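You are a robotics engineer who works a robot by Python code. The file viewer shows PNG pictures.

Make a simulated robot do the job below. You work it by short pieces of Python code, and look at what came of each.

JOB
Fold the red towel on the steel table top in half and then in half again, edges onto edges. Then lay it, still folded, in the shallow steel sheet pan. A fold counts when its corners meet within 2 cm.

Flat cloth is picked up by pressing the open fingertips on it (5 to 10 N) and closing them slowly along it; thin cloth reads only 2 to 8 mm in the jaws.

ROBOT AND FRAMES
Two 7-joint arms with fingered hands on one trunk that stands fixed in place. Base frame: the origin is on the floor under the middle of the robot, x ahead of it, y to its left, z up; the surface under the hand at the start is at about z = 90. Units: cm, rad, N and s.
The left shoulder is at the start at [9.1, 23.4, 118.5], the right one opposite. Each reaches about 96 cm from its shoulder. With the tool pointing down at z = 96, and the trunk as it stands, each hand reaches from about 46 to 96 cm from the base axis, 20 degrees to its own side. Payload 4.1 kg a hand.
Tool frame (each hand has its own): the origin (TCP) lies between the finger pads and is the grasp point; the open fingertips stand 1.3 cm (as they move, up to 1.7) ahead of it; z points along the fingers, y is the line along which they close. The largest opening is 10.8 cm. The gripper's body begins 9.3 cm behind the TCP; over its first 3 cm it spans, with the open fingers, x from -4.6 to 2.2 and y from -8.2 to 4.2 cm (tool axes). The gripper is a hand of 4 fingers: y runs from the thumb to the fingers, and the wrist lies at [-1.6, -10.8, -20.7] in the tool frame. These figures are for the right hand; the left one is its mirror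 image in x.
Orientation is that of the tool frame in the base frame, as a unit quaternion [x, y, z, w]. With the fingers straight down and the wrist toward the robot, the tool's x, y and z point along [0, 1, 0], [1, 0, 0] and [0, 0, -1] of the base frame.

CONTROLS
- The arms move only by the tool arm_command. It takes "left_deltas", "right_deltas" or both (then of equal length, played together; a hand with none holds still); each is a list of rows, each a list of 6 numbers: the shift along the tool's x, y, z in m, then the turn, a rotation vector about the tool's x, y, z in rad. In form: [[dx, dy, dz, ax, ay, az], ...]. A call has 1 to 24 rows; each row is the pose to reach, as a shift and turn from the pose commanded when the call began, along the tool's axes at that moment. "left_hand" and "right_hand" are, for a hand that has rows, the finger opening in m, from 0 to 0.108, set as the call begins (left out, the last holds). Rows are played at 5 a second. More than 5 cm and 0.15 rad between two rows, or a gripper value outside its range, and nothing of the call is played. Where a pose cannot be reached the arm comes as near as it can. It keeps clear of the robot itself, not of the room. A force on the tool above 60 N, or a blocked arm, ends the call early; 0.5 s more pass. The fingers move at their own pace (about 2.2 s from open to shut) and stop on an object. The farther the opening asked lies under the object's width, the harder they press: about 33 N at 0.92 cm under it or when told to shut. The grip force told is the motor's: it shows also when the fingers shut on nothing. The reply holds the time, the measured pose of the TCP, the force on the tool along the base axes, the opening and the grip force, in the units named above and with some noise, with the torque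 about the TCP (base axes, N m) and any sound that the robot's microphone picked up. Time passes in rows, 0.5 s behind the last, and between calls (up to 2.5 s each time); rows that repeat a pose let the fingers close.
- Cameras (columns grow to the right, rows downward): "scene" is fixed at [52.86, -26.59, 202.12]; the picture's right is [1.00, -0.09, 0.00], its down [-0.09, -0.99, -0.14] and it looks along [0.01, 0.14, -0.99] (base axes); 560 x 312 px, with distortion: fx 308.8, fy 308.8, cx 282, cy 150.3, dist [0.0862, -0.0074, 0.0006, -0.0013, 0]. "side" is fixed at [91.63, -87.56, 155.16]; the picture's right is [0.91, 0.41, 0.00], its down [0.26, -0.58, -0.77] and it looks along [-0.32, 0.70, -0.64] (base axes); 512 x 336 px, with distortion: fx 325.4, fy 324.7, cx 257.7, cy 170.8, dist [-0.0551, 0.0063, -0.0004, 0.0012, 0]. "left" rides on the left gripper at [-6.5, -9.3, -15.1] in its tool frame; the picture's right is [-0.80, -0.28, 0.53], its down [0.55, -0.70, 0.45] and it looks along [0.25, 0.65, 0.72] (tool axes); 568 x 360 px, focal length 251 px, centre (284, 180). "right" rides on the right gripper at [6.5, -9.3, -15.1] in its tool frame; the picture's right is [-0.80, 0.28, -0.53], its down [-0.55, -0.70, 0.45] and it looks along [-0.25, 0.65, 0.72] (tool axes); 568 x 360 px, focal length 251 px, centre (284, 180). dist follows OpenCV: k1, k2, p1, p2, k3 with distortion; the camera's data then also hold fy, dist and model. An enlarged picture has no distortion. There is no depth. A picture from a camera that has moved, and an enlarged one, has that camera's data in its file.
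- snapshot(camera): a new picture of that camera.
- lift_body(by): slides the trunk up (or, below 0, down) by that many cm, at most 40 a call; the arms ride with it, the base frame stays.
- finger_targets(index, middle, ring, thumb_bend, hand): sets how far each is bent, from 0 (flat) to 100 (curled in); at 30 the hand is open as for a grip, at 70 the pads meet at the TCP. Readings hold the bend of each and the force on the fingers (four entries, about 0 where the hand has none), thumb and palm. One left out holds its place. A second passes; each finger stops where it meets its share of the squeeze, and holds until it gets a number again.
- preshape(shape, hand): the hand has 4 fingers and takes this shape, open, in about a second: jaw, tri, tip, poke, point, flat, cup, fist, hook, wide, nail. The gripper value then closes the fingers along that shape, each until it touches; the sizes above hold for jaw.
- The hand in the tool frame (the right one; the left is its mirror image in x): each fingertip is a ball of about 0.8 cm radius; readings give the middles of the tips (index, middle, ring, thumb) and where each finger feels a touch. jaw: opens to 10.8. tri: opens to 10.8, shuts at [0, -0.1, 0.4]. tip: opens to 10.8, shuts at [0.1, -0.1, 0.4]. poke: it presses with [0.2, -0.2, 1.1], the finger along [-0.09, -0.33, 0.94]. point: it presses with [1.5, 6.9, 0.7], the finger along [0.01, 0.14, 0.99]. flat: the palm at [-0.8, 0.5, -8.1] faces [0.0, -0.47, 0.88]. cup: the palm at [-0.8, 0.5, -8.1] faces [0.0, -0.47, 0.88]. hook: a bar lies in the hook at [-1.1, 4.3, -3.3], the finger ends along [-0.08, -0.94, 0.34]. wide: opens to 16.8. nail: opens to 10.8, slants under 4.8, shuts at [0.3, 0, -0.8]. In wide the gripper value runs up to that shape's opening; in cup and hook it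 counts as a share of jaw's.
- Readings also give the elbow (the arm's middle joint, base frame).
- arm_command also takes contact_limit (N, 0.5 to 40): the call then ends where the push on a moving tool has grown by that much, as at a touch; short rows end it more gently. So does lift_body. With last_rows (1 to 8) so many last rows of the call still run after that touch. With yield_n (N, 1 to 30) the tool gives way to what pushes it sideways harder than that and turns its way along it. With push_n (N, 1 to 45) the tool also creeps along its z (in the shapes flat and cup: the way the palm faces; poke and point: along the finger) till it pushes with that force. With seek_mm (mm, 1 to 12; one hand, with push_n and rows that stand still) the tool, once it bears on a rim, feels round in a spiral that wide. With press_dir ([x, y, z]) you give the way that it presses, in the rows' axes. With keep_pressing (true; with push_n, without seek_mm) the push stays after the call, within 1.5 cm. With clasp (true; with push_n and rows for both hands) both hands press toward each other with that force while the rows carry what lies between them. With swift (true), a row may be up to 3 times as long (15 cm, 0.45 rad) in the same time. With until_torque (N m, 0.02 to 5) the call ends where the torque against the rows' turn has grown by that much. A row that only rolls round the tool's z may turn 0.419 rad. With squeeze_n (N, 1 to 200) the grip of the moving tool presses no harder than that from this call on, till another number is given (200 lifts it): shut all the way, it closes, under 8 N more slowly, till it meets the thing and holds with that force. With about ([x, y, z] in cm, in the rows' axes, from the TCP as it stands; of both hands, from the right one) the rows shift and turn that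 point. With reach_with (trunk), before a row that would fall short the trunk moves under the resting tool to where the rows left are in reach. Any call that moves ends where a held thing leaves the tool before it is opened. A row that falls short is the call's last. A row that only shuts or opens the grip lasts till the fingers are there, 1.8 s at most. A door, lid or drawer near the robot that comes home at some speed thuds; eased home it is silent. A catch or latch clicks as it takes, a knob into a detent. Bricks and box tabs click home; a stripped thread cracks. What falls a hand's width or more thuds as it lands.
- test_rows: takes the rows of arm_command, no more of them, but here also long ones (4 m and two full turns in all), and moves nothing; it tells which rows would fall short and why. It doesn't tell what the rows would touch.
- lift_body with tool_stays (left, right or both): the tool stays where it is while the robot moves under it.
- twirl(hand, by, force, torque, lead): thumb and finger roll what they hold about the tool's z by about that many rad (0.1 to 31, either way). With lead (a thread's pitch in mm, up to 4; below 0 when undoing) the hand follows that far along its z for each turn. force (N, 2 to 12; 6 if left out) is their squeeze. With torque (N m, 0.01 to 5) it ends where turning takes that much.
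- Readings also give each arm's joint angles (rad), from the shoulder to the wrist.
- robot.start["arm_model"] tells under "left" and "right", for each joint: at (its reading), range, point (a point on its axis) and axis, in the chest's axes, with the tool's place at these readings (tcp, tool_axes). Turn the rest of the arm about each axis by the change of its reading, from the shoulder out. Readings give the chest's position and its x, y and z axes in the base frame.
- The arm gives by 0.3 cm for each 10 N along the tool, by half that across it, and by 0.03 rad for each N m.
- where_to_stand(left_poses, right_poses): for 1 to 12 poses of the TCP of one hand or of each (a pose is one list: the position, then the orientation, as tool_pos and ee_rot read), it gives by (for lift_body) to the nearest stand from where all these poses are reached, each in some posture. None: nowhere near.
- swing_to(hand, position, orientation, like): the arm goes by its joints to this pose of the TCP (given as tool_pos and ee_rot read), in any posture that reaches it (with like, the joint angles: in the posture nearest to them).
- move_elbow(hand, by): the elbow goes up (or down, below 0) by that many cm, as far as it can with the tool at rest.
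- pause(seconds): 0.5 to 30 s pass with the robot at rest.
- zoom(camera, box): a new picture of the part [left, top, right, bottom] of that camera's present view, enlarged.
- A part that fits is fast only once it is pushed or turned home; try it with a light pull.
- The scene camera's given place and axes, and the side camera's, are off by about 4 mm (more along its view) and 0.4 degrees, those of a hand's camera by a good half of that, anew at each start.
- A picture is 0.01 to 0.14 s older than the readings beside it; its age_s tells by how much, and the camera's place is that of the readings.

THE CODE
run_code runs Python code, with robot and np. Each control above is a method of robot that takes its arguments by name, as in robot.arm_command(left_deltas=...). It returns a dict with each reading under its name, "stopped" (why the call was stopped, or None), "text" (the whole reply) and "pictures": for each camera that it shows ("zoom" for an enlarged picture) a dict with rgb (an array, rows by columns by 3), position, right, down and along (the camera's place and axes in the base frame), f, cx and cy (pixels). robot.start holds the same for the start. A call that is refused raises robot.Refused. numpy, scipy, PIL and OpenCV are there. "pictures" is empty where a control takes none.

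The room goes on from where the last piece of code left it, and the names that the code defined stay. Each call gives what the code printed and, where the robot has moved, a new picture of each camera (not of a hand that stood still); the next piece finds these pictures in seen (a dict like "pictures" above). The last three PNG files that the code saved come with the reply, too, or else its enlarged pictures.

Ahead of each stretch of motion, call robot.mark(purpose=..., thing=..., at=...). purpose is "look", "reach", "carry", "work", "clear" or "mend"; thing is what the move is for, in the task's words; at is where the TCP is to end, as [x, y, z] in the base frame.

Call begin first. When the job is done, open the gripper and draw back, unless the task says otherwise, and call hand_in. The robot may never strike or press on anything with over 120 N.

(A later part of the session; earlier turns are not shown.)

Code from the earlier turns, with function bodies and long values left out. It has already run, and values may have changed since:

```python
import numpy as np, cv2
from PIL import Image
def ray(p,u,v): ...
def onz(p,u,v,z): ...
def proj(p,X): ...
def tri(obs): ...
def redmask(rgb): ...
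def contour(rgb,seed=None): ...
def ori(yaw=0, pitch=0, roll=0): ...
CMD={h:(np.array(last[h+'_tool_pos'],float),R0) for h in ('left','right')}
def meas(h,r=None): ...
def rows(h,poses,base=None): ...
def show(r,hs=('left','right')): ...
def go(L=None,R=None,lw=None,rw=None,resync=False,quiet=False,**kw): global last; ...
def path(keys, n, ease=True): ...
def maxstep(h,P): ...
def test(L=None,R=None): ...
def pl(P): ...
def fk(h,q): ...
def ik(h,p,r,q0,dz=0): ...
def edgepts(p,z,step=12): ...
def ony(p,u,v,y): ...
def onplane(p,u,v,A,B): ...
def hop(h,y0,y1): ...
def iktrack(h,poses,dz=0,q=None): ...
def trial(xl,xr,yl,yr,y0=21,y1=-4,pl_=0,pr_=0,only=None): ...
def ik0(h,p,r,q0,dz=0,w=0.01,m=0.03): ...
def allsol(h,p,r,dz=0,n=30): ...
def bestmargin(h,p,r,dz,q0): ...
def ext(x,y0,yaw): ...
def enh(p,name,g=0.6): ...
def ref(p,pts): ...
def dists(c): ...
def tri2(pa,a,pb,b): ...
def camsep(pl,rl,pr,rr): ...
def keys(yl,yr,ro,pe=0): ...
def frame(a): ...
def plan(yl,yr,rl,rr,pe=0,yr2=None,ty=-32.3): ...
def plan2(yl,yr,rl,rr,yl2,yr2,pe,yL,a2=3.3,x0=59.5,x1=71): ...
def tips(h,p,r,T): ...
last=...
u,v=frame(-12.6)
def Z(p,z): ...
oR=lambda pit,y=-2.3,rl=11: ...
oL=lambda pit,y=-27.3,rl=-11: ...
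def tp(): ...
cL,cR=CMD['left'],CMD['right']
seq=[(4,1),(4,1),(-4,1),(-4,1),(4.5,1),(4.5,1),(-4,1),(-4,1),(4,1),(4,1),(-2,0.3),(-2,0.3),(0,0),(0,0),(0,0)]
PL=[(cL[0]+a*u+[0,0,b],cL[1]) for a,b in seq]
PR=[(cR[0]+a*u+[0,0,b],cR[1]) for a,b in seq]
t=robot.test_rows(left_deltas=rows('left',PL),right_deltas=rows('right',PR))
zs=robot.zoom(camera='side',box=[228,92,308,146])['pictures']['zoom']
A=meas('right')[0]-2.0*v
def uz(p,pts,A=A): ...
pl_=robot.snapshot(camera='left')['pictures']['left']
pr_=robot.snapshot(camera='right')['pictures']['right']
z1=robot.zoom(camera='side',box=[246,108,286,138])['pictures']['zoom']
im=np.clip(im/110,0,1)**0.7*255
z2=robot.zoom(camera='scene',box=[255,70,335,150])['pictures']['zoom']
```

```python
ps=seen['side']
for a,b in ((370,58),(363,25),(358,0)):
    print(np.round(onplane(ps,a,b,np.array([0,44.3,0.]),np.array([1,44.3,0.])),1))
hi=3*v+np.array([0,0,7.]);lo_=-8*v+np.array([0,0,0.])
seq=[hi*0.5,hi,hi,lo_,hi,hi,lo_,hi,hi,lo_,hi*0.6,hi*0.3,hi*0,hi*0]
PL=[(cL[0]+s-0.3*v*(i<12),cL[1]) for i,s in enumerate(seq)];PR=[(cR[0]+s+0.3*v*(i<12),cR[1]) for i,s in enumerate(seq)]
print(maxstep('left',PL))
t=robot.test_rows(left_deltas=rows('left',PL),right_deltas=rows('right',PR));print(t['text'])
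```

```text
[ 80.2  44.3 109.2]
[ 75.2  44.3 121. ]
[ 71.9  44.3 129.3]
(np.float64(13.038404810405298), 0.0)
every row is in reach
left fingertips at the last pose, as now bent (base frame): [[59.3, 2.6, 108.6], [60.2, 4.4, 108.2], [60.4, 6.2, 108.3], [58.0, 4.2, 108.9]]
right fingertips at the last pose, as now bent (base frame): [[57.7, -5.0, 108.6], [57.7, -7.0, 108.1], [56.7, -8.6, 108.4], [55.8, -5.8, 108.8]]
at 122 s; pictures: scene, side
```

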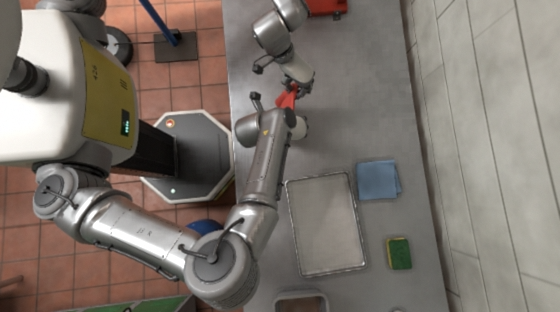

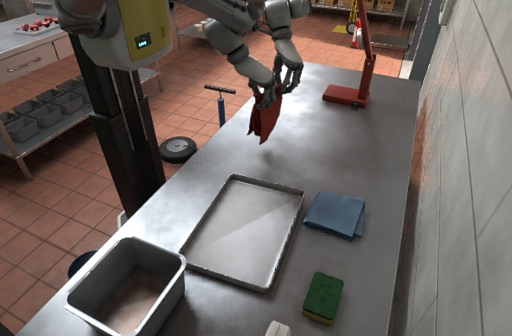

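```python
robot.mark(purpose='mend',thing='red towel: flick the last curled corner out',at=list(map(float,cR[0])))
r=go(L=PL,R=PR,swift=True)
zs=robot.zoom(camera='side',box=[228,92,308,146])['pictures']['zoom'];enh(zs,'a.png',0.45)
enh(robot.snapshot(camera='left')['pictures']['left'],'b.png')
enh(robot.snapshot(camera='right')['pictures']['right'],'c.png')
```

```text
t 125.2 stopped None
left [58.59, 4.13, 109.11] [0.846, 0.523, -0.104, 0.014] F [0.1, 0.3, 0.2] w 0.07 gf 33.5 ff [0.0, 0.0, 0.0, 0.1, 0.0, 0.1] elb [41.42, 43.99, 133.31]
   tips [[-0.89, 1.0, 0.46], [1.08, 1.11, 0.48], [2.74, 0.49, 0.09], [-0.07, -0.69, 0.27]] q [1.349, 0.922, -1.248, 1.787, -1.836, 0.984, -2.327]
right [56.71, -5.74, 109.03] [0.719, 0.687, 0.04, -0.098] F [0.5, 1.9, 0.1] w 0.0 gf 33.1 ff [0.1, 0.0, 0.0, 0.1, 0.1, 0.0] elb [41.41, -37.83, 149.24]
   tips [[0.96, 0.92, 0.52], [-1.07, 1.02, 0.63], [-2.66, 0.18, 0.14], [0.08, -1.02, 0.24]] q [1.885, 0.88, -1.878, 1.97, -1.983, 0.871, -1.328]
at 126 s; pictures: scene, side, a.png, b.png, c.png
```

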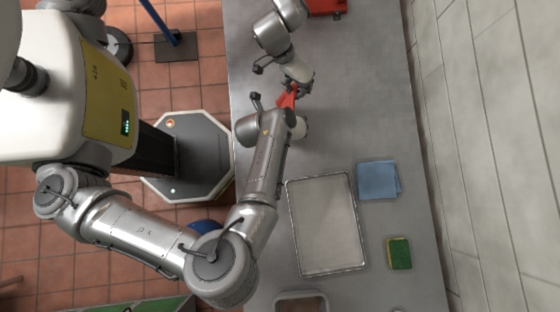

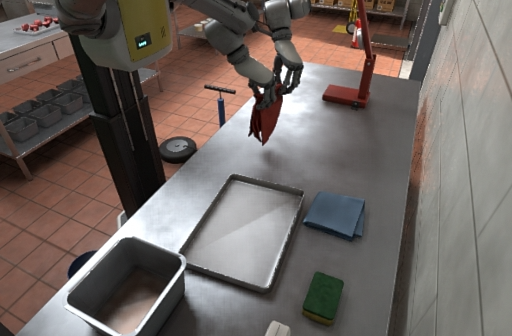

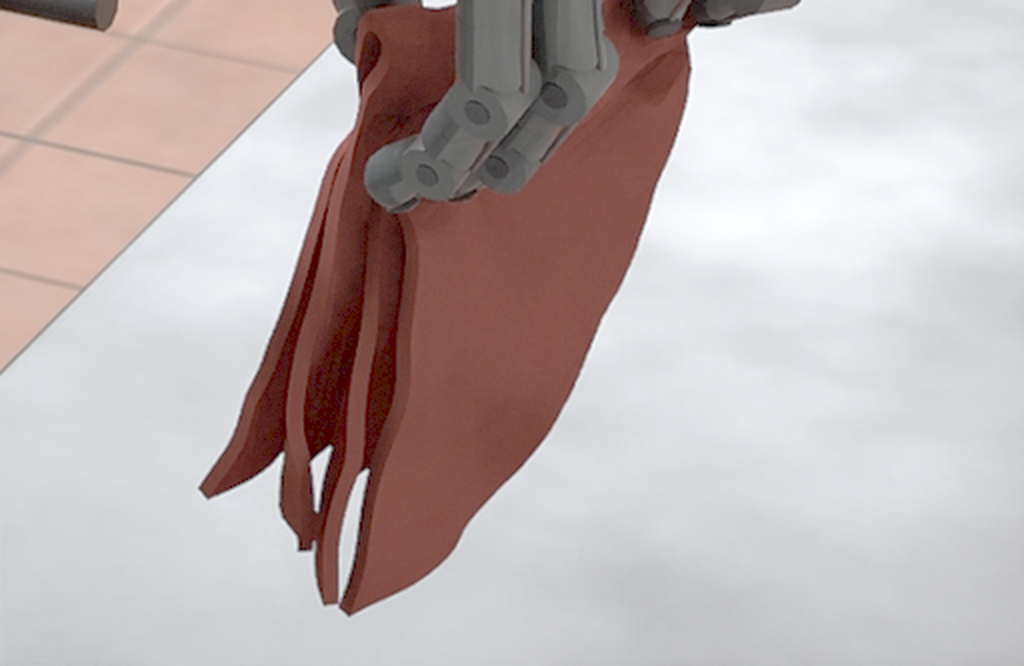

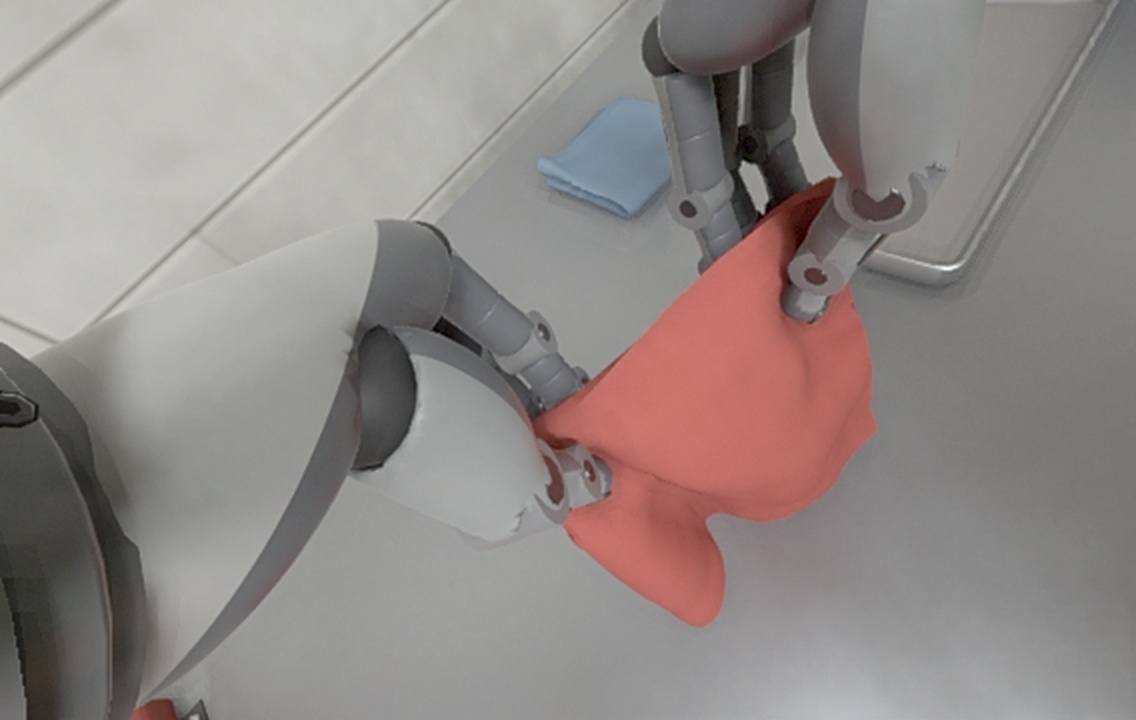

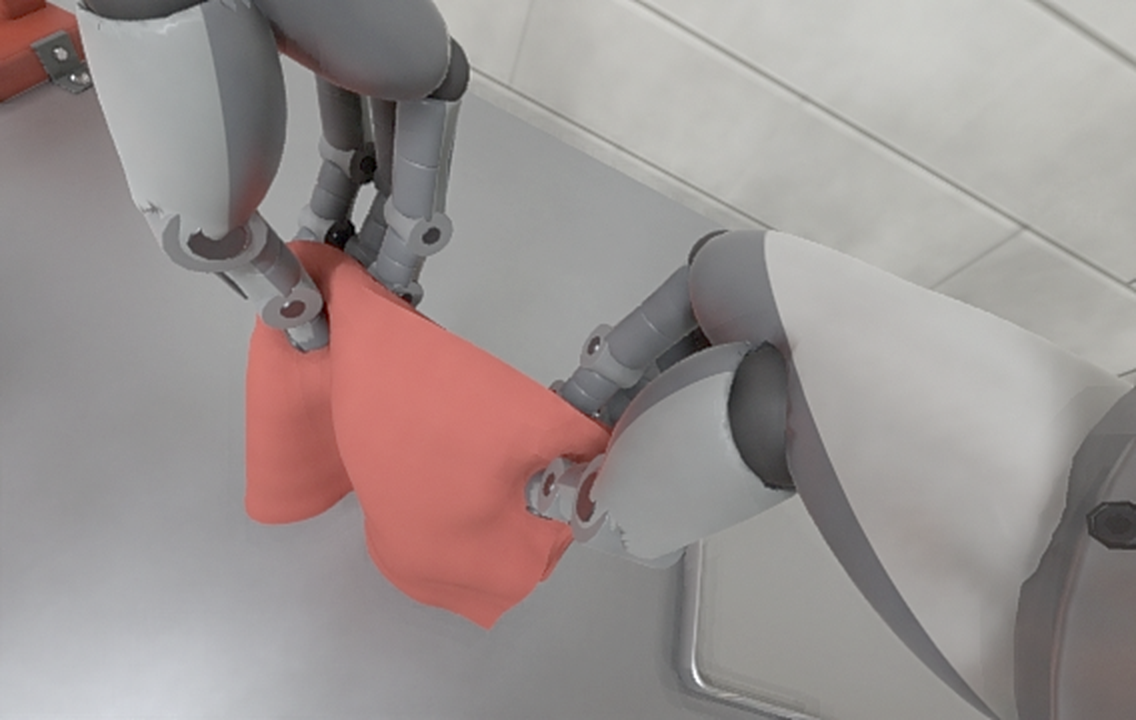

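```python
zs=robot.zoom(camera='side',box=[228,92,308,146])['pictures']['zoom'];enh(zs,'a.png',0.45)
pl_=robot.snapshot(camera='left')['pictures']['left'];pr_=robot.snapshot(camera='right')['pictures']['right']
enh(pl_,'b.png');enh(pr_,'c.png')
import itertools
for yl2,pe,yL in itertools.product((-15,-28,-40),(-5,3,10),(-24,-25.5,-27)):
    SL,SR=plan2(-15,10,11,11,yl2,yl2+24,pe,yL)
    w=robot.where_to_stand(left_poses=pl(SL[4:]))
    print(yl2,pe,yL,w['text'][:110].replace('\n',' '))
```

```text
-15 -5 -24 by: -30.0
-15 -5 -25.5 by: -30.0
-15 -5 -27 by: None
-15 3 -24 by: -30.0
-15 3 -25.5 by: -30.0
-15 3 -27 by: -30.0
-15 10 -24 by: -40.0
-15 10 -25.5 by: -40.0
-15 10 -27 by: 0.0
-28 -5 -24 by: -30.0
-28 -5 -25.5 by: None
-28 -5 -27 by: None
-28 3 -24 by: -30.0
-28 3 -25.5 by: -30.0
-28 3 -27 by: -30.0
-28 10 -24 by: -40.0
-28 10 -25.5 by: -40.0
-28 10 -27 by: -40.0
-40 -5 -24 by: None
-40 -5 -25.5 by: None
-40 -5 -27 by: None
-40 3 -24 by: -30.0
-40 3 -25.5 by: -30.0
-40 3 -27 by: -30.0
-40 10 -24 by: -30.0
-40 10 -25.5 by: -30.0
-40 10 -27 by: -30.0
at 128 s; pictures: scene, side, a.png, b.png, c.png
```

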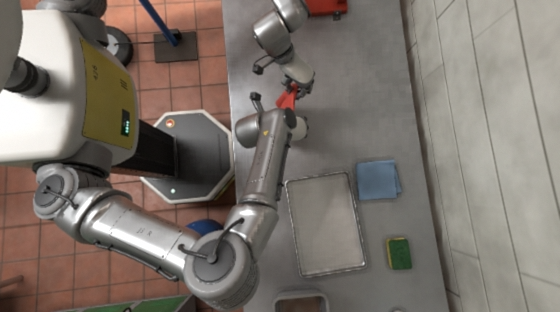

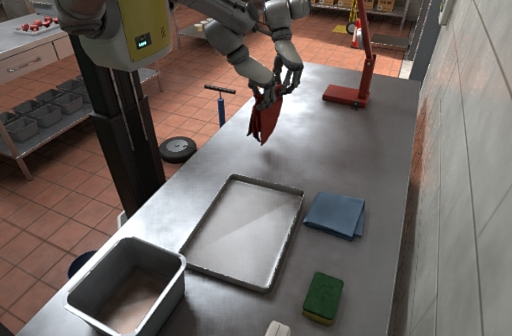

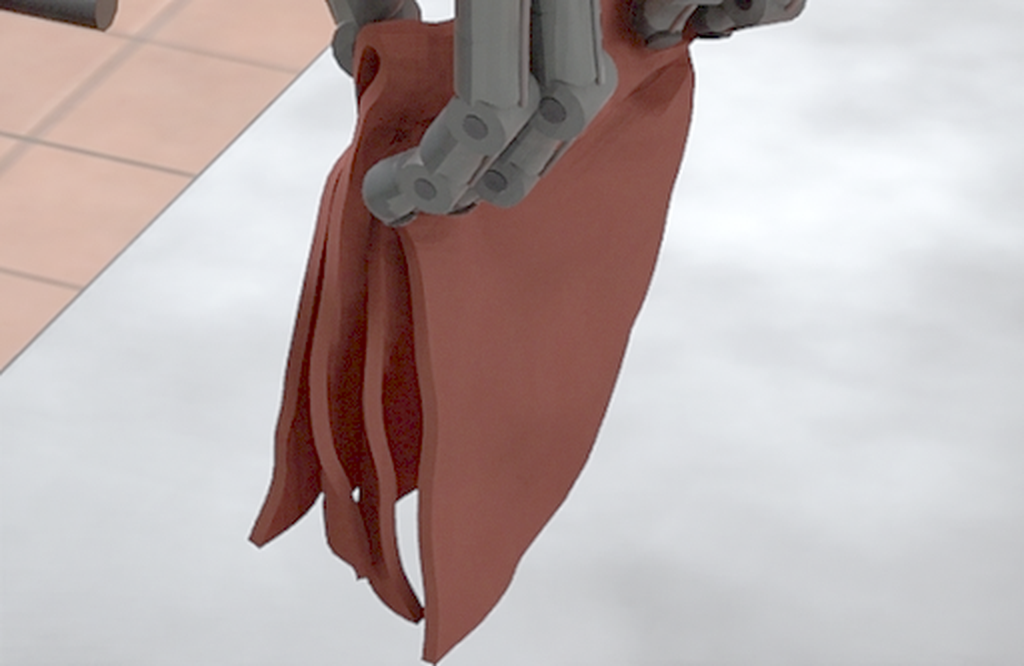

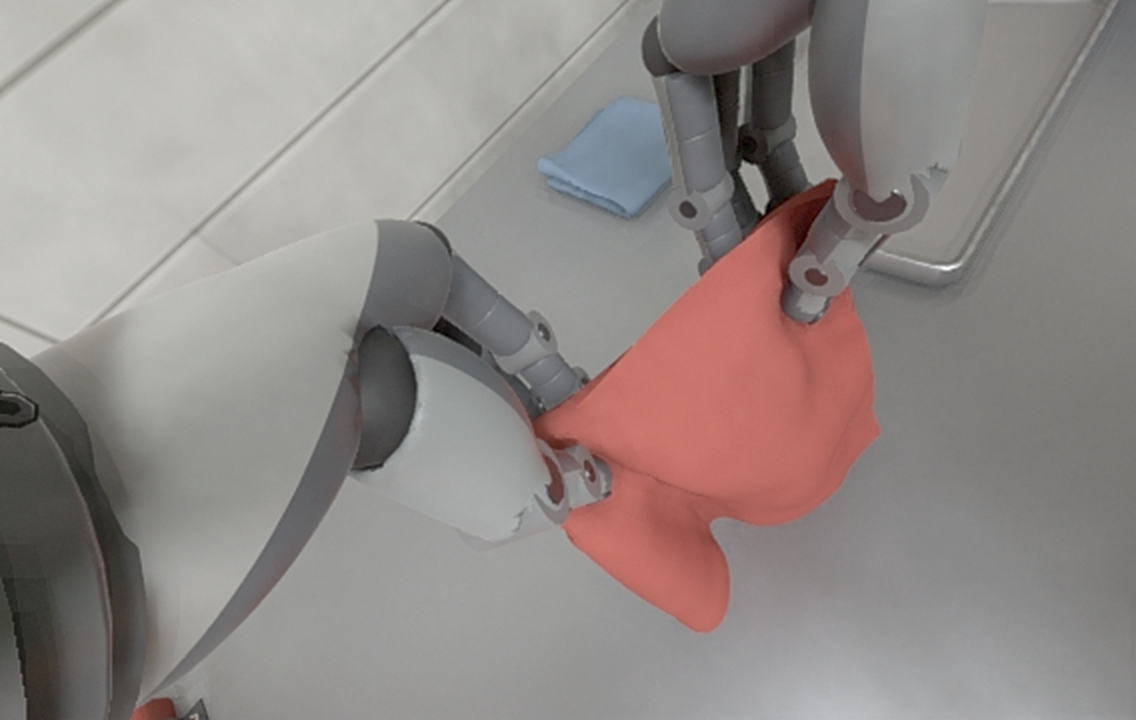

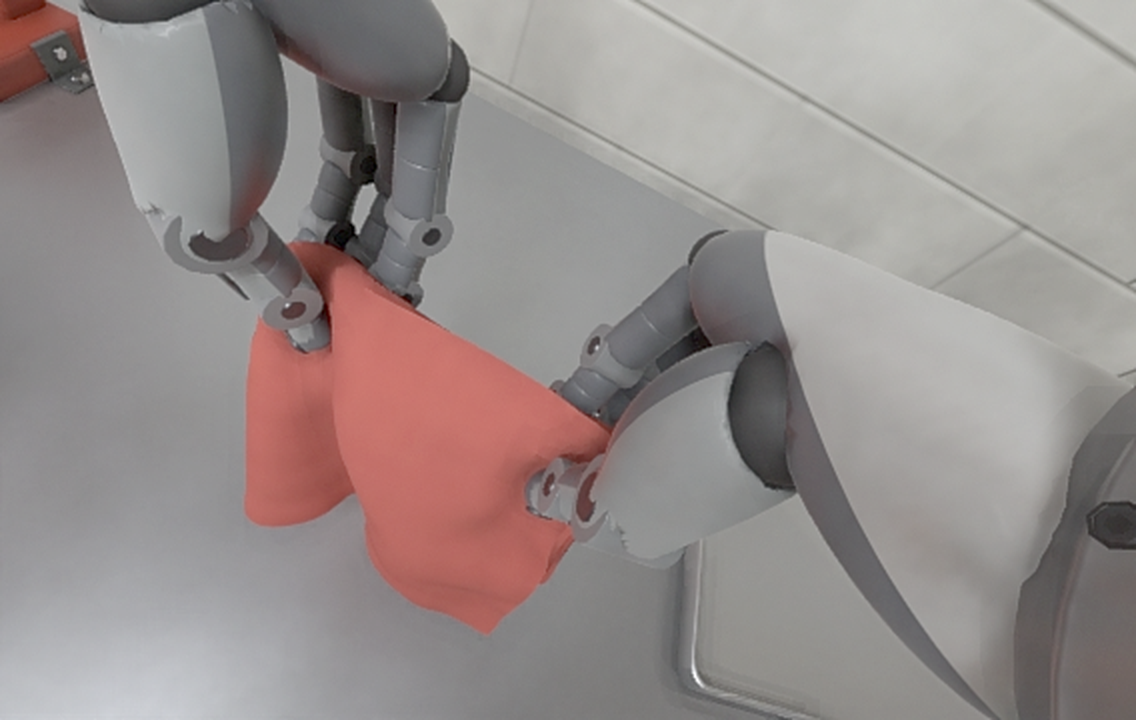

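```python
print(last['trunk travel left (down, up)'])
robot.mark(purpose='carry',thing='folded red towel: lower the trunk so both hands reach the sheet pan',at=list(map(float,cR[0])))
r=robot.lift_body(by=-38,tool_stays='both');last=r;show(r);print(r['chest position'],r['trunk travel left (down, up)'])
print(r['text'][:300])
```

```text
[-82.5, 11.5]
t 134.2 stopped None
left [58.73, 3.98, 109.09] [0.846, 0.522, -0.104, 0.013] F [0.1, -1.3, -1.0] w 0.07 gf 33.1 ff [0.1, 0.1, 0.1, 0.0, 0.1, 0.0] elb [39.5, 38.8, 113.63]
   tips [[-0.88, 1.14, 0.56], [1.08, 1.11, 0.48], [2.74, 0.49, 0.09], [-0.07, -0.9, 0.33]] q [1.89, 0.923, -1.042, 1.342, -1.332, 1.501, -2.594]
right [56.65, -6.01, 109.11] [0.721, 0.685, 0.04, -0.098] F [0.2, 0.5, 0.4] w 0.0 gf 33.6 ff [0.1, 0.0, 0.1, 0.1, 0.1, 0.1] elb [30.63, -39.63, 123.95]
   tips [[0.96, 0.92, 0.52], [-1.07, 1.02, 0.63], [-2.66, 0.18, 0.14], [0.08, -1.02, 0.24]] q [2.33, 1.051, -1.67, 1.527, -1.192, 1.309, -2.08]
[0.48, -0.03, 93.76] [-44.5, 49.5]
time_s: 134.2
left_tool_pos: [58.73, 3.98, 109.09]
left_ee_rot: [0.846, 0.522, -0.104, 0.013]
left_force: [0.1, -1.3, -1.0]
left_ft_torque: [0.02, -0.02, 0.03]
left_gripper_width: 0.07
left_gripper_force: 33.1
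left_shape: jaw
left_bend: [66.0, 67.0, 70.0, 69.0]
left_finger forces: [0.1, 0.1, 0.1, 0.
at 134 s; pictures: scene, side
```

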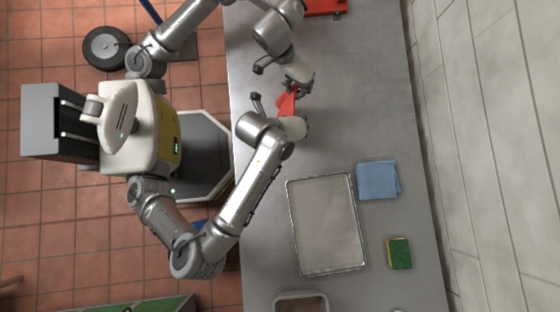

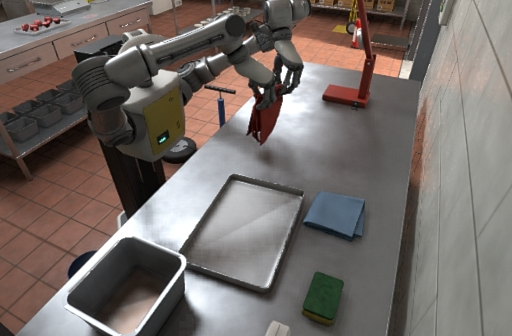

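```python
def pairp(M,a,z,p,l,r_,rl=11,rr=11,p2=None):
    uu,vv=frame(a);M=np.array([M[0],M[1],z],float);return (M+5.02*vv,ori(a+l,p,-rl)),(M-5.02*vv,ori(a+r_,p if p2 is None else p2,rr))
def keys3(yL,yl2,yr2,p0,pe,a2=3.3,x0=60,x1=71.3,rl=11,rr=11):
    u2,v2=frame(a2);E=np.array([x1+0.3,yL-5,0])
    S=[pairp((59.5,-15),-5,110,(p0-5)/2,(yl2-15)/2,(yr2+10)/2,rl,rr),pairp(E-(x1-x0)*u2,a2,107,p0,yl2,yr2,rl,rr),pairp(E-(x1-x0)/2*u2,a2,100.5,(p0+pe)/2,yl2,yr2,rl,rr),pairp(E,a2,92.8,pe,yl2,yr2,rl,rr)]
    return [s[0] for s in S],[s[1] for s in S]
import re,time
def tst(KL,KR):
    t=robot.test_rows(left_deltas=rows('left',KL),right_deltas=rows('right',KR))['text']
    return ' | '.join(l for l in t.split('\n') if 'fingertips at' not in l)
t0=time.time()
for yL,yl2,pe in itertools.product((-25.5,-27),(-15,-22,-30),(-3,5)):
    KL,KR=keys3(yL,yl2,yl2+24,pe,pe)
    print(yL,yl2,pe,round(min(camsep(a[0],a[1],b[0],b[1]) for a,b in zip(KL,KR)),1),tst(KL,KR)[:420])
print(time.time()-t0)
```

```text
-25.5 -15 -3 6.7 right hand would fall short: row 4 (row 4: joint 7 at its end (1 is at the shoulder); short by 7.8 cm and 0.0 rad; another posture of the arm reaches the last pose; with reach_with the robot looks for a place from which the rows are in reach)
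-25.5 -15 5 7.2 right hand would fall short: row 4 (row 4: joint 7 at its end (1 is at the shoulder); short by 5.1 cm and 0.0 rad; another posture of the arm reaches the last pose; with reach_with the robot looks for a place from which the rows are in reach)
-25.5 -22 -3 6.7 every row is in reach
-25.5 -22 5 7.2 every row is in reach
-25.5 -30 -3 6.7 every row is in reach
-25.5 -30 5 7.2 every row is in reach
-27 -15 -3 6.7 right hand would fall short: row 3, 4 (row 3: joint 7 at its end (1 is at the shoulder); short by 2.9 cm and 0.0 rad; another posture of the arm reaches the last pose; with reach_with the robot looks for a place from which the rows are in reach)
-27 -15 5 7.2 right hand would fall short: row 3, 4 (row 3: joint 7 at its end (1 is at the shoulder); short by 0.5 cm and 0.0 rad; another posture of the arm reaches the last pose; with reach_with the robot looks for a place from which the rows are in reach)
-27 -22 -3 6.7 every row is in reach
-27 -22 5 7.2 every row is in reach
-27 -30 -3 6.7 every row is in reach
-27 -30 5 7.2 every row is in reach
6.94900107383728
at 134 s; pictures: scene, side
```

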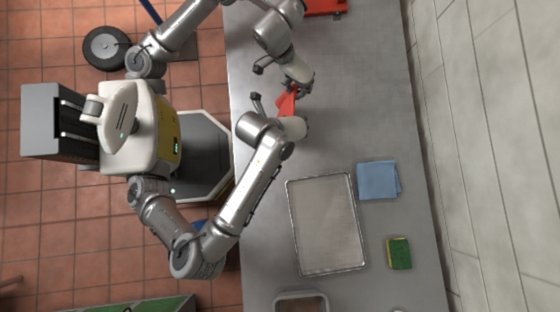

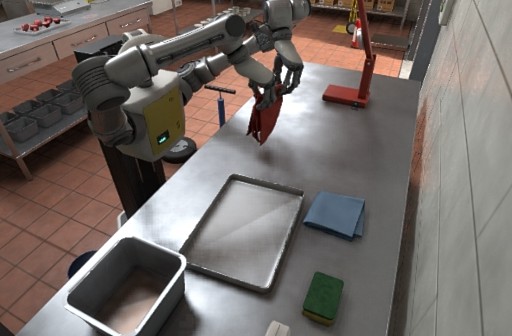

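```python
for yL,yl2,pe in itertools.product((-27,-28.5,-30),(-20,-24,-28),(-8,-14)):
    KL,KR=keys3(yL,yl2,yl2+24,0,pe)
    print(yL,yl2,pe,round(min(camsep(a[0],a[1],b[0],b[1]) for a,b in zip(KL,KR)),1),tst(KL,KR)[:260])
```

```text
-27 -20 -8 6.2 left hand would fall short: row 4 (row 4: joint 4 at its end (1 is at the shoulder); short by 2.1 cm and 0.017 rad; another posture of the arm reaches the last pose; with reach_with the robot looks for a place from which the rows are in reach) | right hand wou
-27 -20 -14 5.4 left hand would fall short: row 4 (row 4: the arm would meet the robot's body; short by 6.7 cm and 0.087 rad; the last pose is in reach with the trunk moved by 10.0 cm; with reach_with the robot looks for a place from which the rows are in reach) | right hand 
-27 -24 -8 6.2 left hand would fall short: row 4 (row 4: joint 4 at its end (1 is at the shoulder); short by 2.4 cm and 0.017 rad; another posture of the arm reaches the last pose; with reach_with the robot looks for a place from which the rows are in reach)
-27 -24 -14 5.5 left hand would fall short: row 4 (row 4: joint 4 at its end (1 is at the shoulder); short by 7.0 cm and 0.105 rad; the last pose is in reach with the trunk moved by 15.0 cm; with reach_with the robot looks for a place from which the rows are in reach)
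-27 -28 -8 6.3 left hand would fall short: row 4 (row 4: joint 4 at its end (1 is at the shoulder); short by 3.2 cm and 0.017 rad; another posture of the arm reaches the last pose; with reach_with the robot looks for a place from which the rows are in reach)
-27 -28 -14 5.7 left hand would fall short: row 4 (row 4: the arm would meet the robot's body; short by 7.5 cm and 0.087 rad; the last pose is in reach with the trunk moved by 20.0 cm; with reach_with the robot looks for a place from which the rows are in reach)
-28.5 -20 -8 6.2 left hand would fall short: row 4 (row 4: the arm would meet the robot's body; short by 5.4 cm and 0.035 rad; the last pose is in reach with the trunk moved by 5.0 cm; with reach_with the robot looks for a place from which the rows are in reach) | right hand w
-28.5 -20 -14 5.4 left hand would fall short: row 4 (row 4: the arm would meet the robot's body; short by 9.5 cm and 0.122 rad; no clear posture reaches the last pose from here; it does with the tool turned by [-0.122, -0.506, 0.105] rad about the base axes; with reach_with the
-28.5 -24 -8 6.2 left hand would fall short: row 4 (row 4: the arm would meet the robot's body; short by 5.5 cm and 0.035 rad; the last pose is in reach with the trunk moved by 5.0 cm; with reach_with the robot looks for a place from which the rows are in reach)
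-28.5 -24 -14 5.5 left hand would fall short: row 4 (row 4: the arm would meet the robot's body; short by 9.7 cm and 0.14 rad; no clear posture reaches the last pose from here; it does with the tool turned by [-0.157, -0.489, 0.105] rad about the base axes; with reach_with the 
-28.5 -28 -8 6.3 left hand would fall short: row 4 (row 4: the arm is stretched; short by 6.0 cm and 0.052 rad; the last pose is in reach with the trunk moved by 5.0 cm; with reach_with the robot looks for a place from which the rows are in reach)
-28.5 -28 -14 5.7 left hand would fall short: row 3, 4 (row 3: the arm would meet the robot's body; short by 0.4 cm and 0.0 rad; no clear posture reaches the last pose from here; it does with the tool turned by [-0.192, -0.471, 0.105] rad about the base axes; with reach_with th
-30 -20 -8 6.2 left hand would fall short: row 3, 4 (row 3: the arm would meet the robot's body; short by 0.5 cm and 0.0 rad; the last pose is in reach with the trunk moved by 10.0 cm; with reach_with the robot looks for a place from which the rows are in reach) | right hand
-30 -20 -14 5.4 left hand would fall short: row 3, 4 (row 3: the arm would meet the robot's body; short by 3.6 cm and 0.052 rad; no clear posture reaches the last pose from here; it does with the tool turned by [-0.122, -0.506, 0.105] rad about the base axes; with reach_with 
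-30 -24 -8 6.2 left hand would fall short: row 4 (row 4: the arm would meet the robot's body; short by 9.7 cm and 0.07 rad; the last pose is in reach with the trunk moved by 10.0 cm; with reach_with the robot looks for a place from which the rows are in reach) | right hand w
-30 -24 -14 5.5 left hand would fall short: row 3, 4 (row 3: the arm would meet the robot's body; short by 3.2 cm and 0.052 rad; no clear posture reaches the last pose from here; it does with the tool turned by [-0.157, -0.489, 0.105] rad about the base axes; with reach_with 
-30 -28 -8 6.3 left hand would fall short: row 3, 4 (row 3: the arm would meet the robot's body; short by 0.4 cm and 0.0 rad; the last pose is in reach with the trunk moved by 10.0 cm; with reach_with the robot looks for a place from which the rows are in reach)
-30 -28 -14 5.7 left hand would fall short: row 3, 4 (row 3: the arm would meet the robot's body; short by 3.2 cm and 0.052 rad; no clear posture reaches the last pose from here; it does with the tool turned by [-0.192, -0.471, 0.105] rad about the base axes; with reach_with
at 134 s; pictures: scene, side
```

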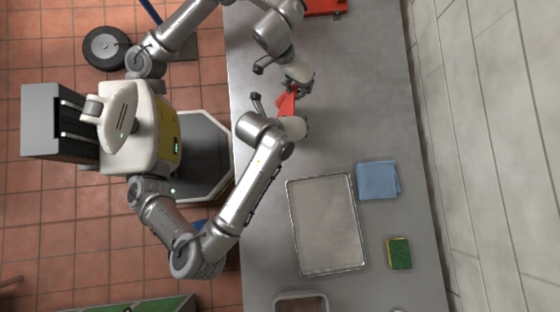

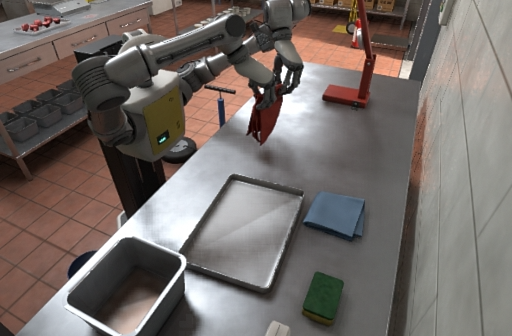

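```python
pl_=robot.snapshot(camera='left')['pictures']['left'];pr_=robot.snapshot(camera='right')['pictures']['right']
sc=robot.zoom(camera='scene',box=[255,75,325,135])['pictures']['zoom'];enh(sc,'a.png')
pRr=meas('right')[0];pLl=meas('left')[0]
def rel(X,P): return np.round([(X-P)@u,(X-P)@v,X[2]],1)
X,e=tri2(pl_,(879,435),pr_,(488,633));print('NL',rel(X,pRr),e)
for a,b in (((705,630),(250,520)),((690,627),(246,515)),((725,610),(275,526))):
    X,e=tri2(pl_,a,pr_,b);print('left corner',rel(X,pLl),e)
X,e=tri2(pl_,(712,517),pr_,(352,492));print('valley',rel(X,pLl),e)
def keys4(yL,yl2,yr2,xs,pl0,ple,pr0,pre,a2=3.3,x1=71.0,rl=11,rr=11,tilt=0):
    u2,v2=frame(a2);E=np.array([x1+0.3,yL-5,0])
    S=[pairp((57,-15),-5,110,(pl0-5)/2,(yl2-15)/2,(yr2+10)/2,rl,rr,(pr0-5)/2),
       pairp(E-(x1-xs)*u2,a2,107.3,pl0,yl2,yr2,rl,rr,pr0),
       pairp(E-(x1-58)*u2,a2,105,pl0,yl2,yr2,rl,rr,pr0),
       pairp(E-(x1-64.8)*u2,a2,99.5,(pl0+ple)/2,yl2,yr2,rl,rr,(pr0+pre)/2),pairp(E,a2,92.6,ple,yl2,yr2,rl,rr,pre)]
    return [s[0] for s in S],[s[1] for s in S]
for xs,pl0,ple,rl in itertools.product((54,56),(-8,0),(-3,),(11,17)):
    KL,KR=keys4(-27,-22,2,xs,pl0,ple,pl0,-9,rl=rl)
    print(xs,pl0,ple,rl,[round(camsep(a[0],a[1],b[0],b[1]),1) for a,b in zip(KL,KR)],tst(KL,KR)[:300])
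```

```text
NL [-3.9 -3.1 95.7] [0.12, 0.12]
left corner [-5.4  0.9 93.6] [0.33, 0.33]
left corner [-5.1  1.4 93.4] [0.6, 0.6]
left corner [-5.2 -0.7 94.7] [0.15, 0.15]
valley [-2.3 -3.2 98.6] [0.32, 0.32]
54 -8 -3 11 [np.float64(6.4), np.float64(6.2), np.float64(6.2), np.float64(6.6), np.float64(7.1)] every row is in reach
54 -8 -3 17 [np.float64(8.0), np.float64(7.7), np.float64(7.7), np.float64(8.0), np.float64(8.5)] every row is in reach
54 0 -3 11 [np.float64(6.9), np.float64(7.1), np.float64(7.1), np.float64(7.1), np.float64(7.1)] every row is in reach
54 0 -3 17 [np.float64(8.5), np.float64(8.7), np.float64(8.7), np.float64(8.5), np.float64(8.5)] every row is in reach
56 -8 -3 11 [np.float64(6.4), np.float64(6.2), np.float64(6.2), np.float64(6.6), np.float64(7.1)] every row is in reach
56 -8 -3 17 [np.float64(8.0), np.float64(7.7), np.float64(7.7), np.float64(8.0), np.float64(8.5)] every row is in reach
56 0 -3 11 [np.float64(6.9), np.float64(7.1), np.float64(7.1), np.float64(7.1), np.float64(7.1)] every row is in reach
56 0 -3 17 [np.float64(8.5), np.float64(8.7), np.float64(8.7), np.float64(8.5), np.float64(8.5)] every row is in reach
at 134 s; pictures: scene, side, a.png
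```

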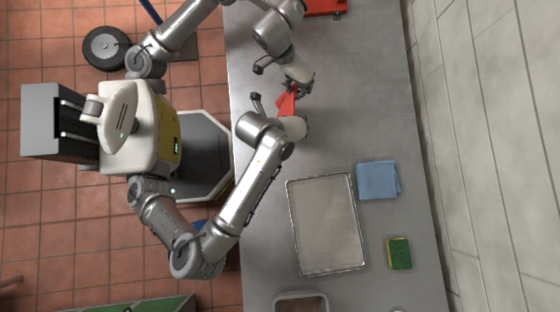

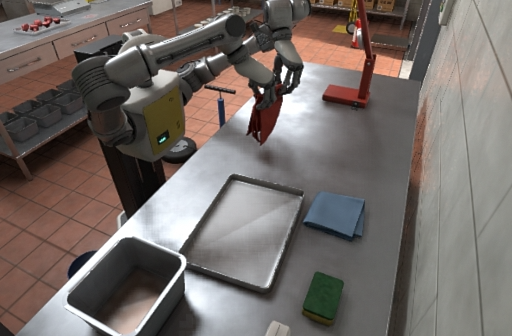

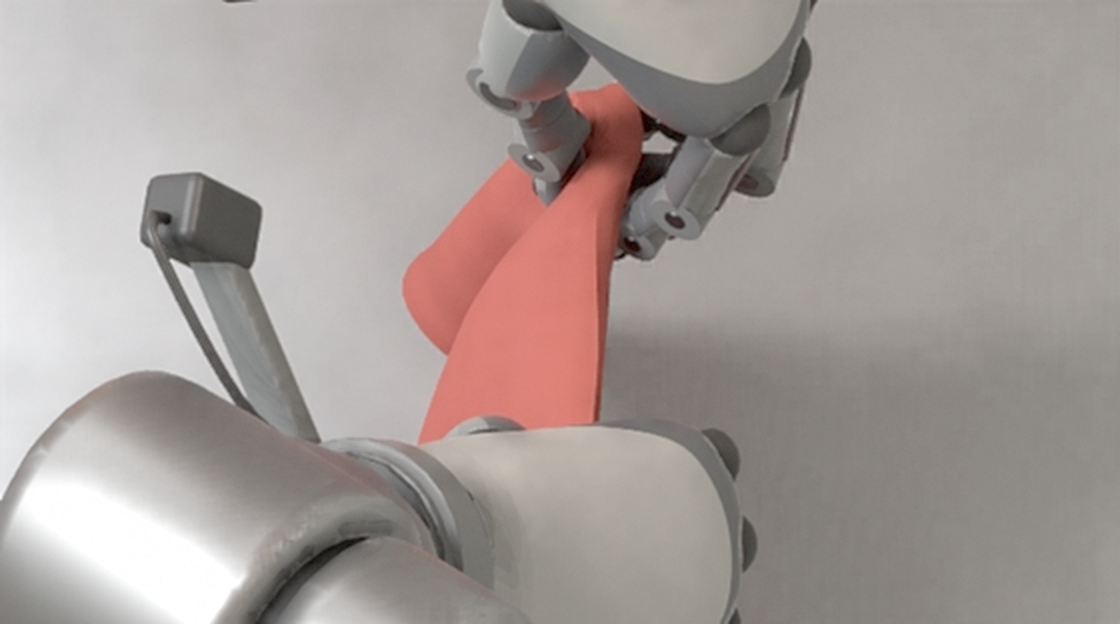

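```python
a2=3.3;u2,v2=frame(a2);yL=-27;x1=71.0;E=np.array([x1+0.3,yL-5,0])
def stage(x,z,pl_,pr_,dzr=0,dv=0):
    L,R=pairp(E-(x1-x)*u2+dv*v2,a2,z,pl_,-22,2,12,11,pr_)
    return L,(R[0]+[0,0,dzr],R[1])
m=pairp((56.8,-16),-5,110.6,-6,-18.5,6,11.5,11)
s0=stage(56,109.3,-8,-8)
PL=path([CMD['left'],m[0],s0[0]],15);PR=path([CMD['right'],m[1],s0[1]],15)
print(maxstep('left',PL),[round(np.linalg.norm(a[0]-b[0]),2) for a,b in zip(PL,PR)])
```

```text
(np.float64(2.914087315261404), 0.015602800537615544) [np.float64(10.03), np.float64(10.03), np.float64(10.02), np.float64(10.01), np.float64(10.0), np.float64(10.0), np.float64(9.99), np.float64(9.99), np.float64(9.99), np.float64(10.0), np.float64(10.0), np.float64(10.01), np.float64(10.02), np.float64(10.03), np.float64(10.04)]
at 134 s; pictures: none, as the robot has not moved
```

```python
robot.mark(purpose='carry',thing='folded red towel to the sheet pan',at=list(map(float,s0[1][0])))
t=tst(PL,PR);print(t)
if t.startswith('every'):
    r=go(L=PL,R=PR);print(r['chest position'])
ps=seen['side'];c=proj(ps,[56,-35,99]);print(c)
zs=robot.zoom(camera='side',box=[int(c[0]-55),int(c[1]-40),int(c[0]+60),int(c[1]+40)])['pictures']['zoom'];enh(zs,'a.png',0.5)
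```

```text
every row is in reach
t 138.5 stopped None
left [56.11, -27.78, 109.04] [0.803, 0.583, -0.125, 0.002] F [-0.4, -0.9, -0.6] w 0.07 gf 33.0 ff [0.1, 0.0, 0.1, 0.1, 0.0, 0.0] elb [37.94, 8.67, 117.24]
   tips [[-1.02, 1.11, 0.53], [1.08, 1.11, 0.48], [2.74, 0.49, 0.09], [-0.07, -0.9, 0.33]] q [2.211, 0.171, -1.157, 0.627, -1.403, 1.489, -2.368]
right [56.7, -38.11, 109.26] [0.674, 0.729, 0.014, -0.117] F [-0.1, 0.9, 0.3] w 0.0 gf 33.3 ff [0.0, 0.1, 0.0, 0.0, 0.0, 0.0] elb [21.55, -54.65, 114.69]
   tips [[0.96, 0.92, 0.52], [-1.07, 1.02, 0.63], [-2.66, 0.18, 0.14], [0.08, -1.02, 0.24]] q [2.136, 1.555, -1.632, 1.332, -1.1, 1.492, -2.899]
[0.43, -0.24, 93.76]
[215.64 183.98]
at 139 s; pictures: scene, right, left, side, a.png
```

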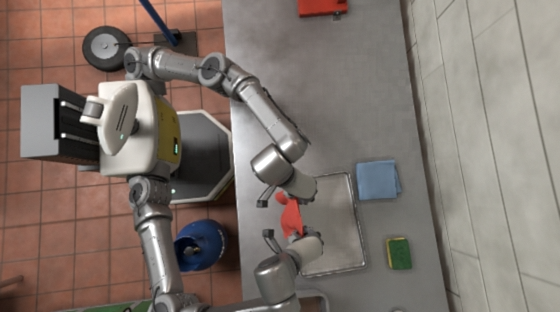

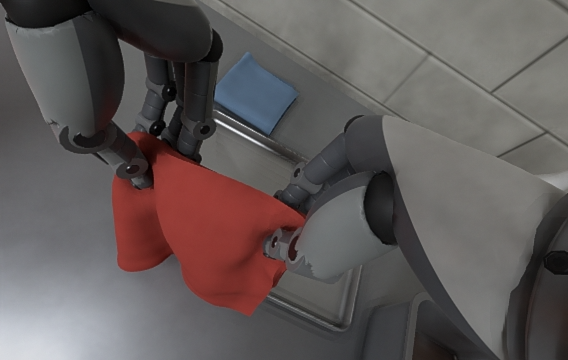

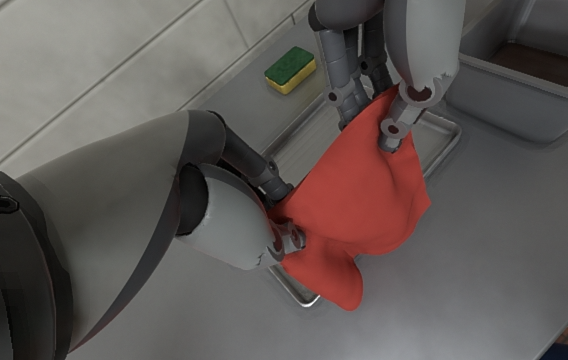

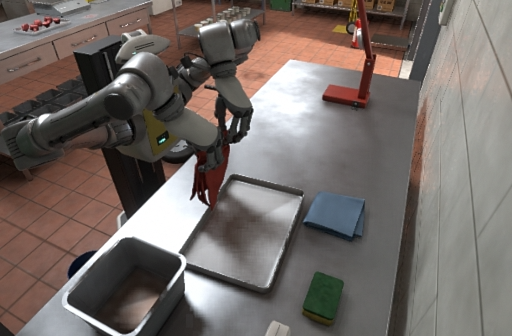

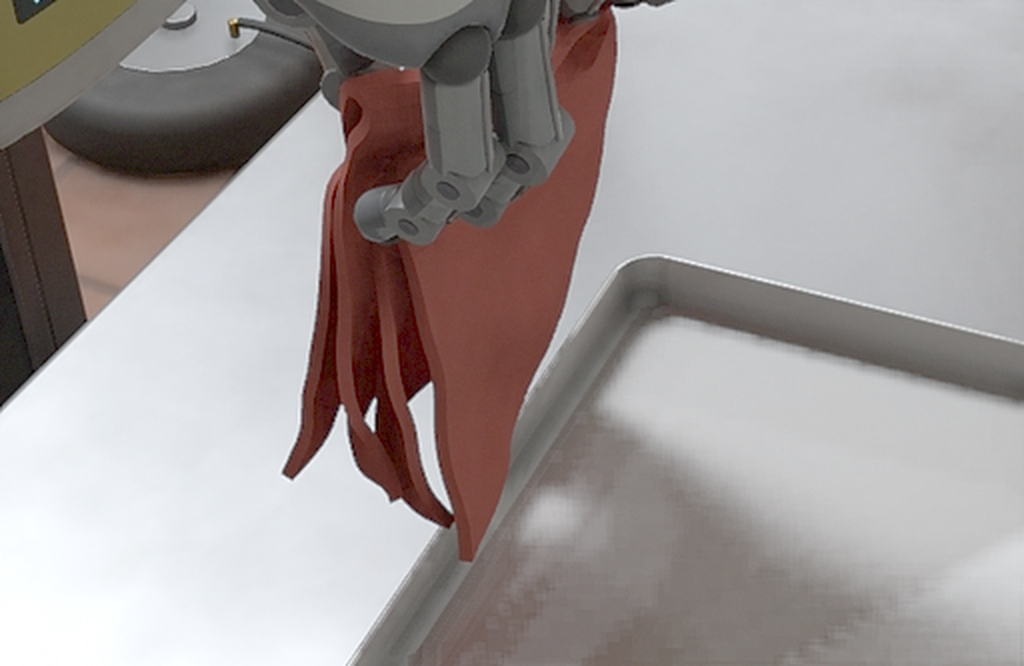

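```python
zs=robot.zoom(camera='side',box=[176,160,256,216])['pictures']['zoom'];enh(zs,'a.png',0.5)
sc=robot.zoom(camera='scene',box=[255,180,335,255])['pictures']['zoom'];enh(sc,'b.png')
pr_=robot.snapshot(camera='right')['pictures']['right'];enh(pr_,'c.png')
pl_=robot.snapshot(camera='left')['pictures']['left']
for xs in (52,53):
    S=[stage(xs,107,-8,-8),stage(xs,105.2,-8,-8),stage(58.5,104.7,-8,-8),stage(62,103,-7,-8),stage(66,99,-5,-8.5),stage(71,92.6,-3,-9)]
    print(xs,tst([s[0] for s in S],[s[1] for s in S]))
```

```text
52 every row is in reach
53 every row is in reach
at 139 s; pictures: scene, side, a.png, b.png, c.png
```

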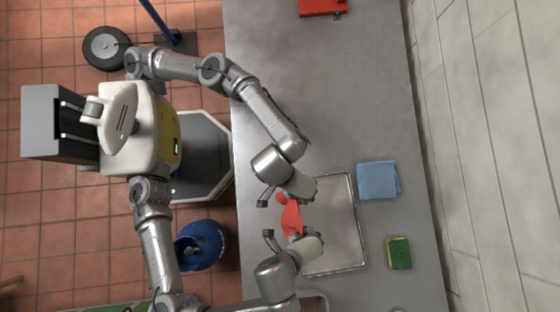

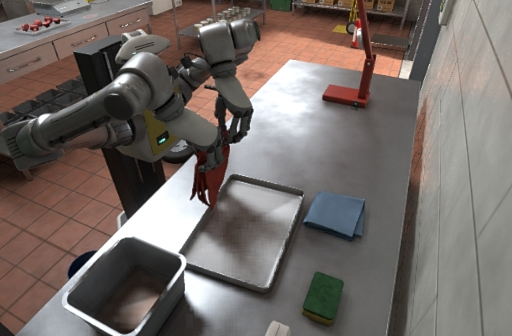

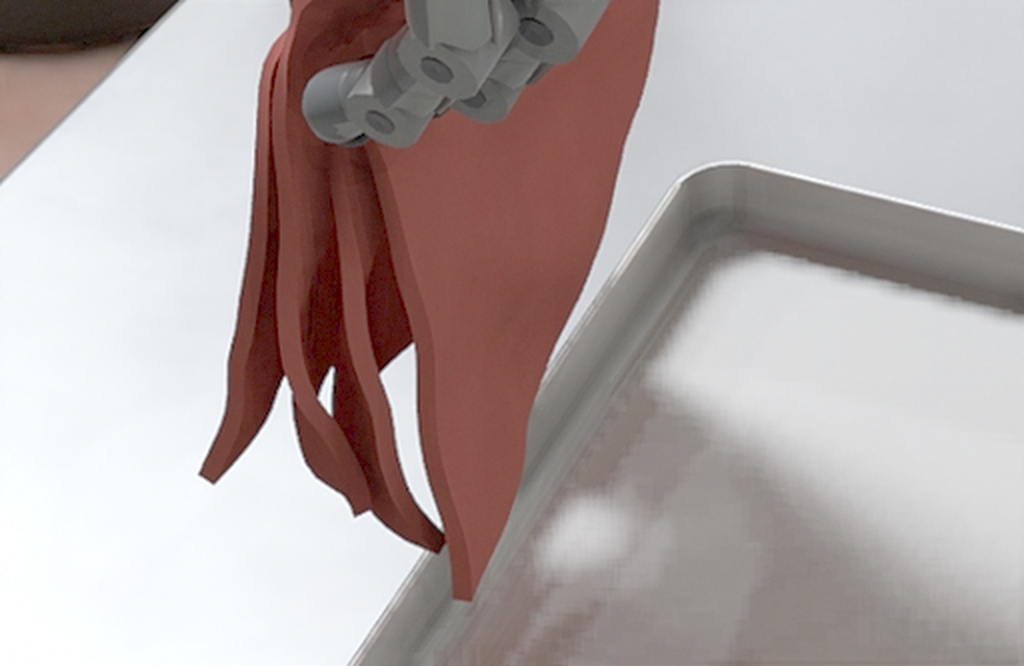

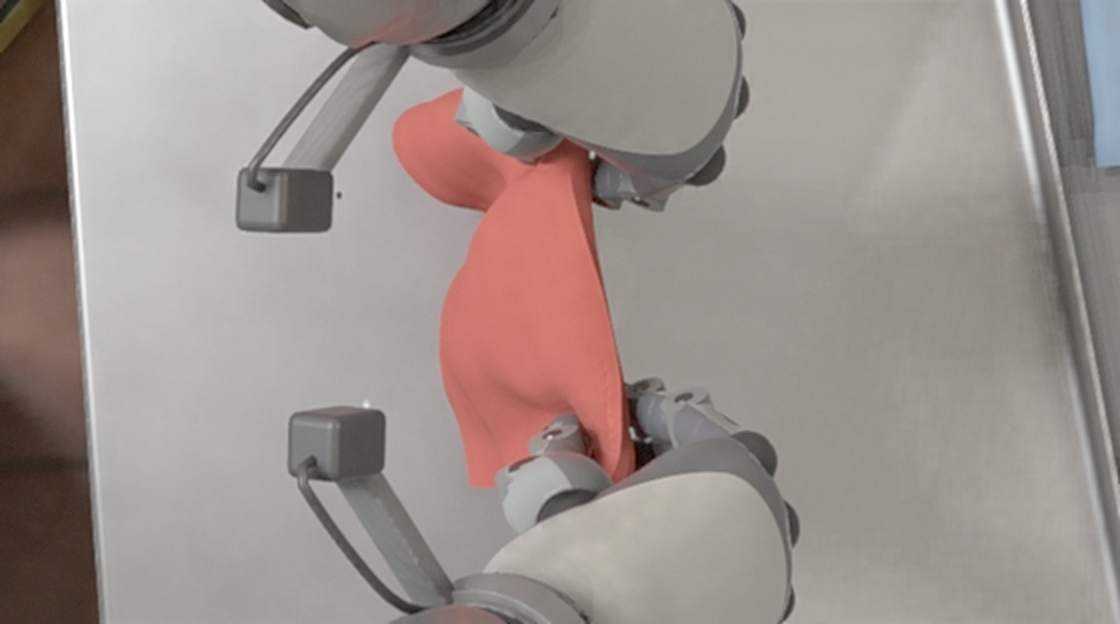

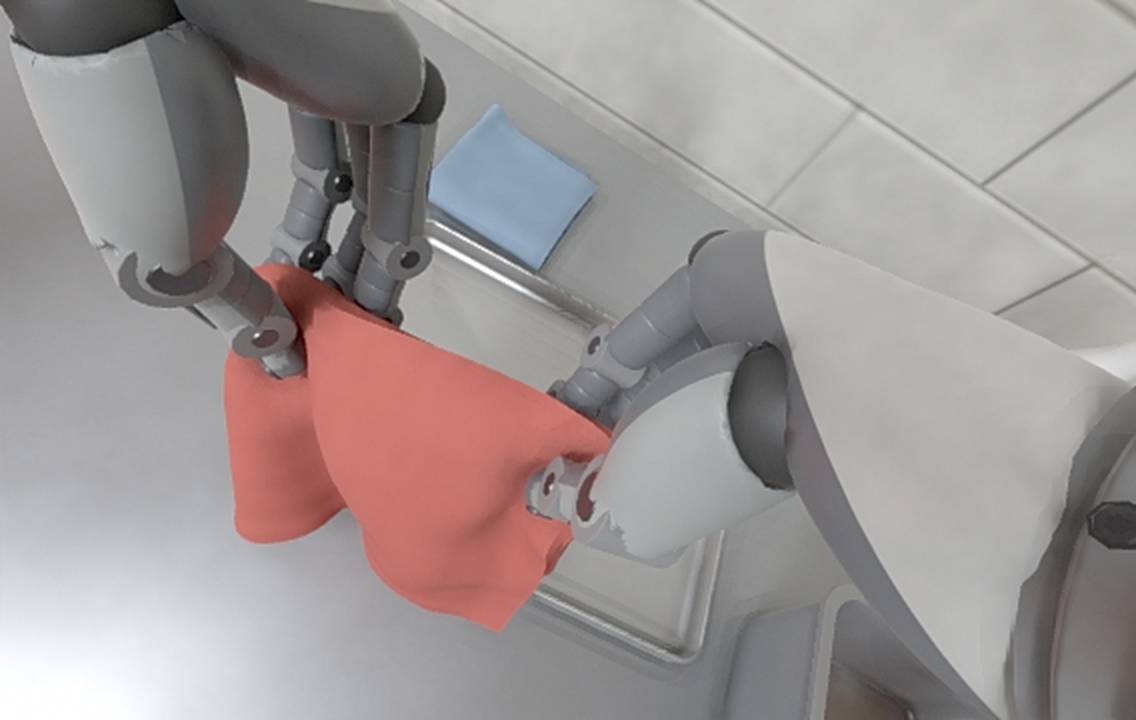

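```python
A=meas('right')[0]-3*v2
def uz2(p,pts,A):
    return [(round(float(X[0]),1),round(float(X[2]),1)) for X in [onplane(p,a/2,b/2,A,A+u2) for a,b in pts]]
print(uz2(zs,[(207,480),(362,515),(438,550),(463,600)],A))
S=[stage(53.6,108,-8,-8),stage(53.0,106.3,-8,-8),stage(54.5,105.3,-8,-8),stage(57.5,104.8,-8,-8),stage(60,103.9,-8,-8)]
PL=path([CMD['left']]+[s[0] for s in S],14);PR=path([CMD['right']]+[s[1] for s in S],14)
robot.mark(purpose='carry',thing='folded red towel: trail its corners in over the near rim of the sheet pan',at=list(map(float,S[-1][1][0])))
r=go(L=PL,R=PR)
zs=robot.zoom(camera='side',box=[176,165,262,225])['pictures']['zoom'];enh(zs,'a.png',0.5)
```

```text
[(52.1, 97.2), (55.8, 97.5), (57.6, 97.1), (58.0, 95.7)]
t 142.6 stopped None
left [60.22, -27.65, 103.81] [0.803, 0.583, -0.125, 0.002] F [0.6, -1.7, -0.4] w 0.07 gf 33.3 ff [0.1, 0.0, 0.1, 0.1, 0.0, 0.1] elb [40.12, 9.12, 114.12]
   tips [[-1.02, 1.11, 0.53], [1.08, 1.11, 0.48], [2.74, 0.49, 0.09], [-0.07, -0.9, 0.33]] q [2.119, 0.154, -1.189, 0.625, -1.435, 1.408, -2.403]
right [60.58, -37.86, 103.89] [0.674, 0.729, 0.014, -0.117] F [-0.3, 0.4, 0.0] w 0.0 gf 33.5 ff [0.0, 0.1, 0.0, 0.0, 0.1, 0.1] elb [23.3, -54.12, 114.23]
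   tips [[0.96, 0.92, 0.52], [-1.07, 1.02, 0.63], [-2.66, 0.18, 0.14], [0.08, -1.02, 0.24]] q [2.053, 1.52, -1.7, 1.339, -1.084, 1.34, -2.929]
at 143 s; pictures: scene, right, left, side, a.png
```

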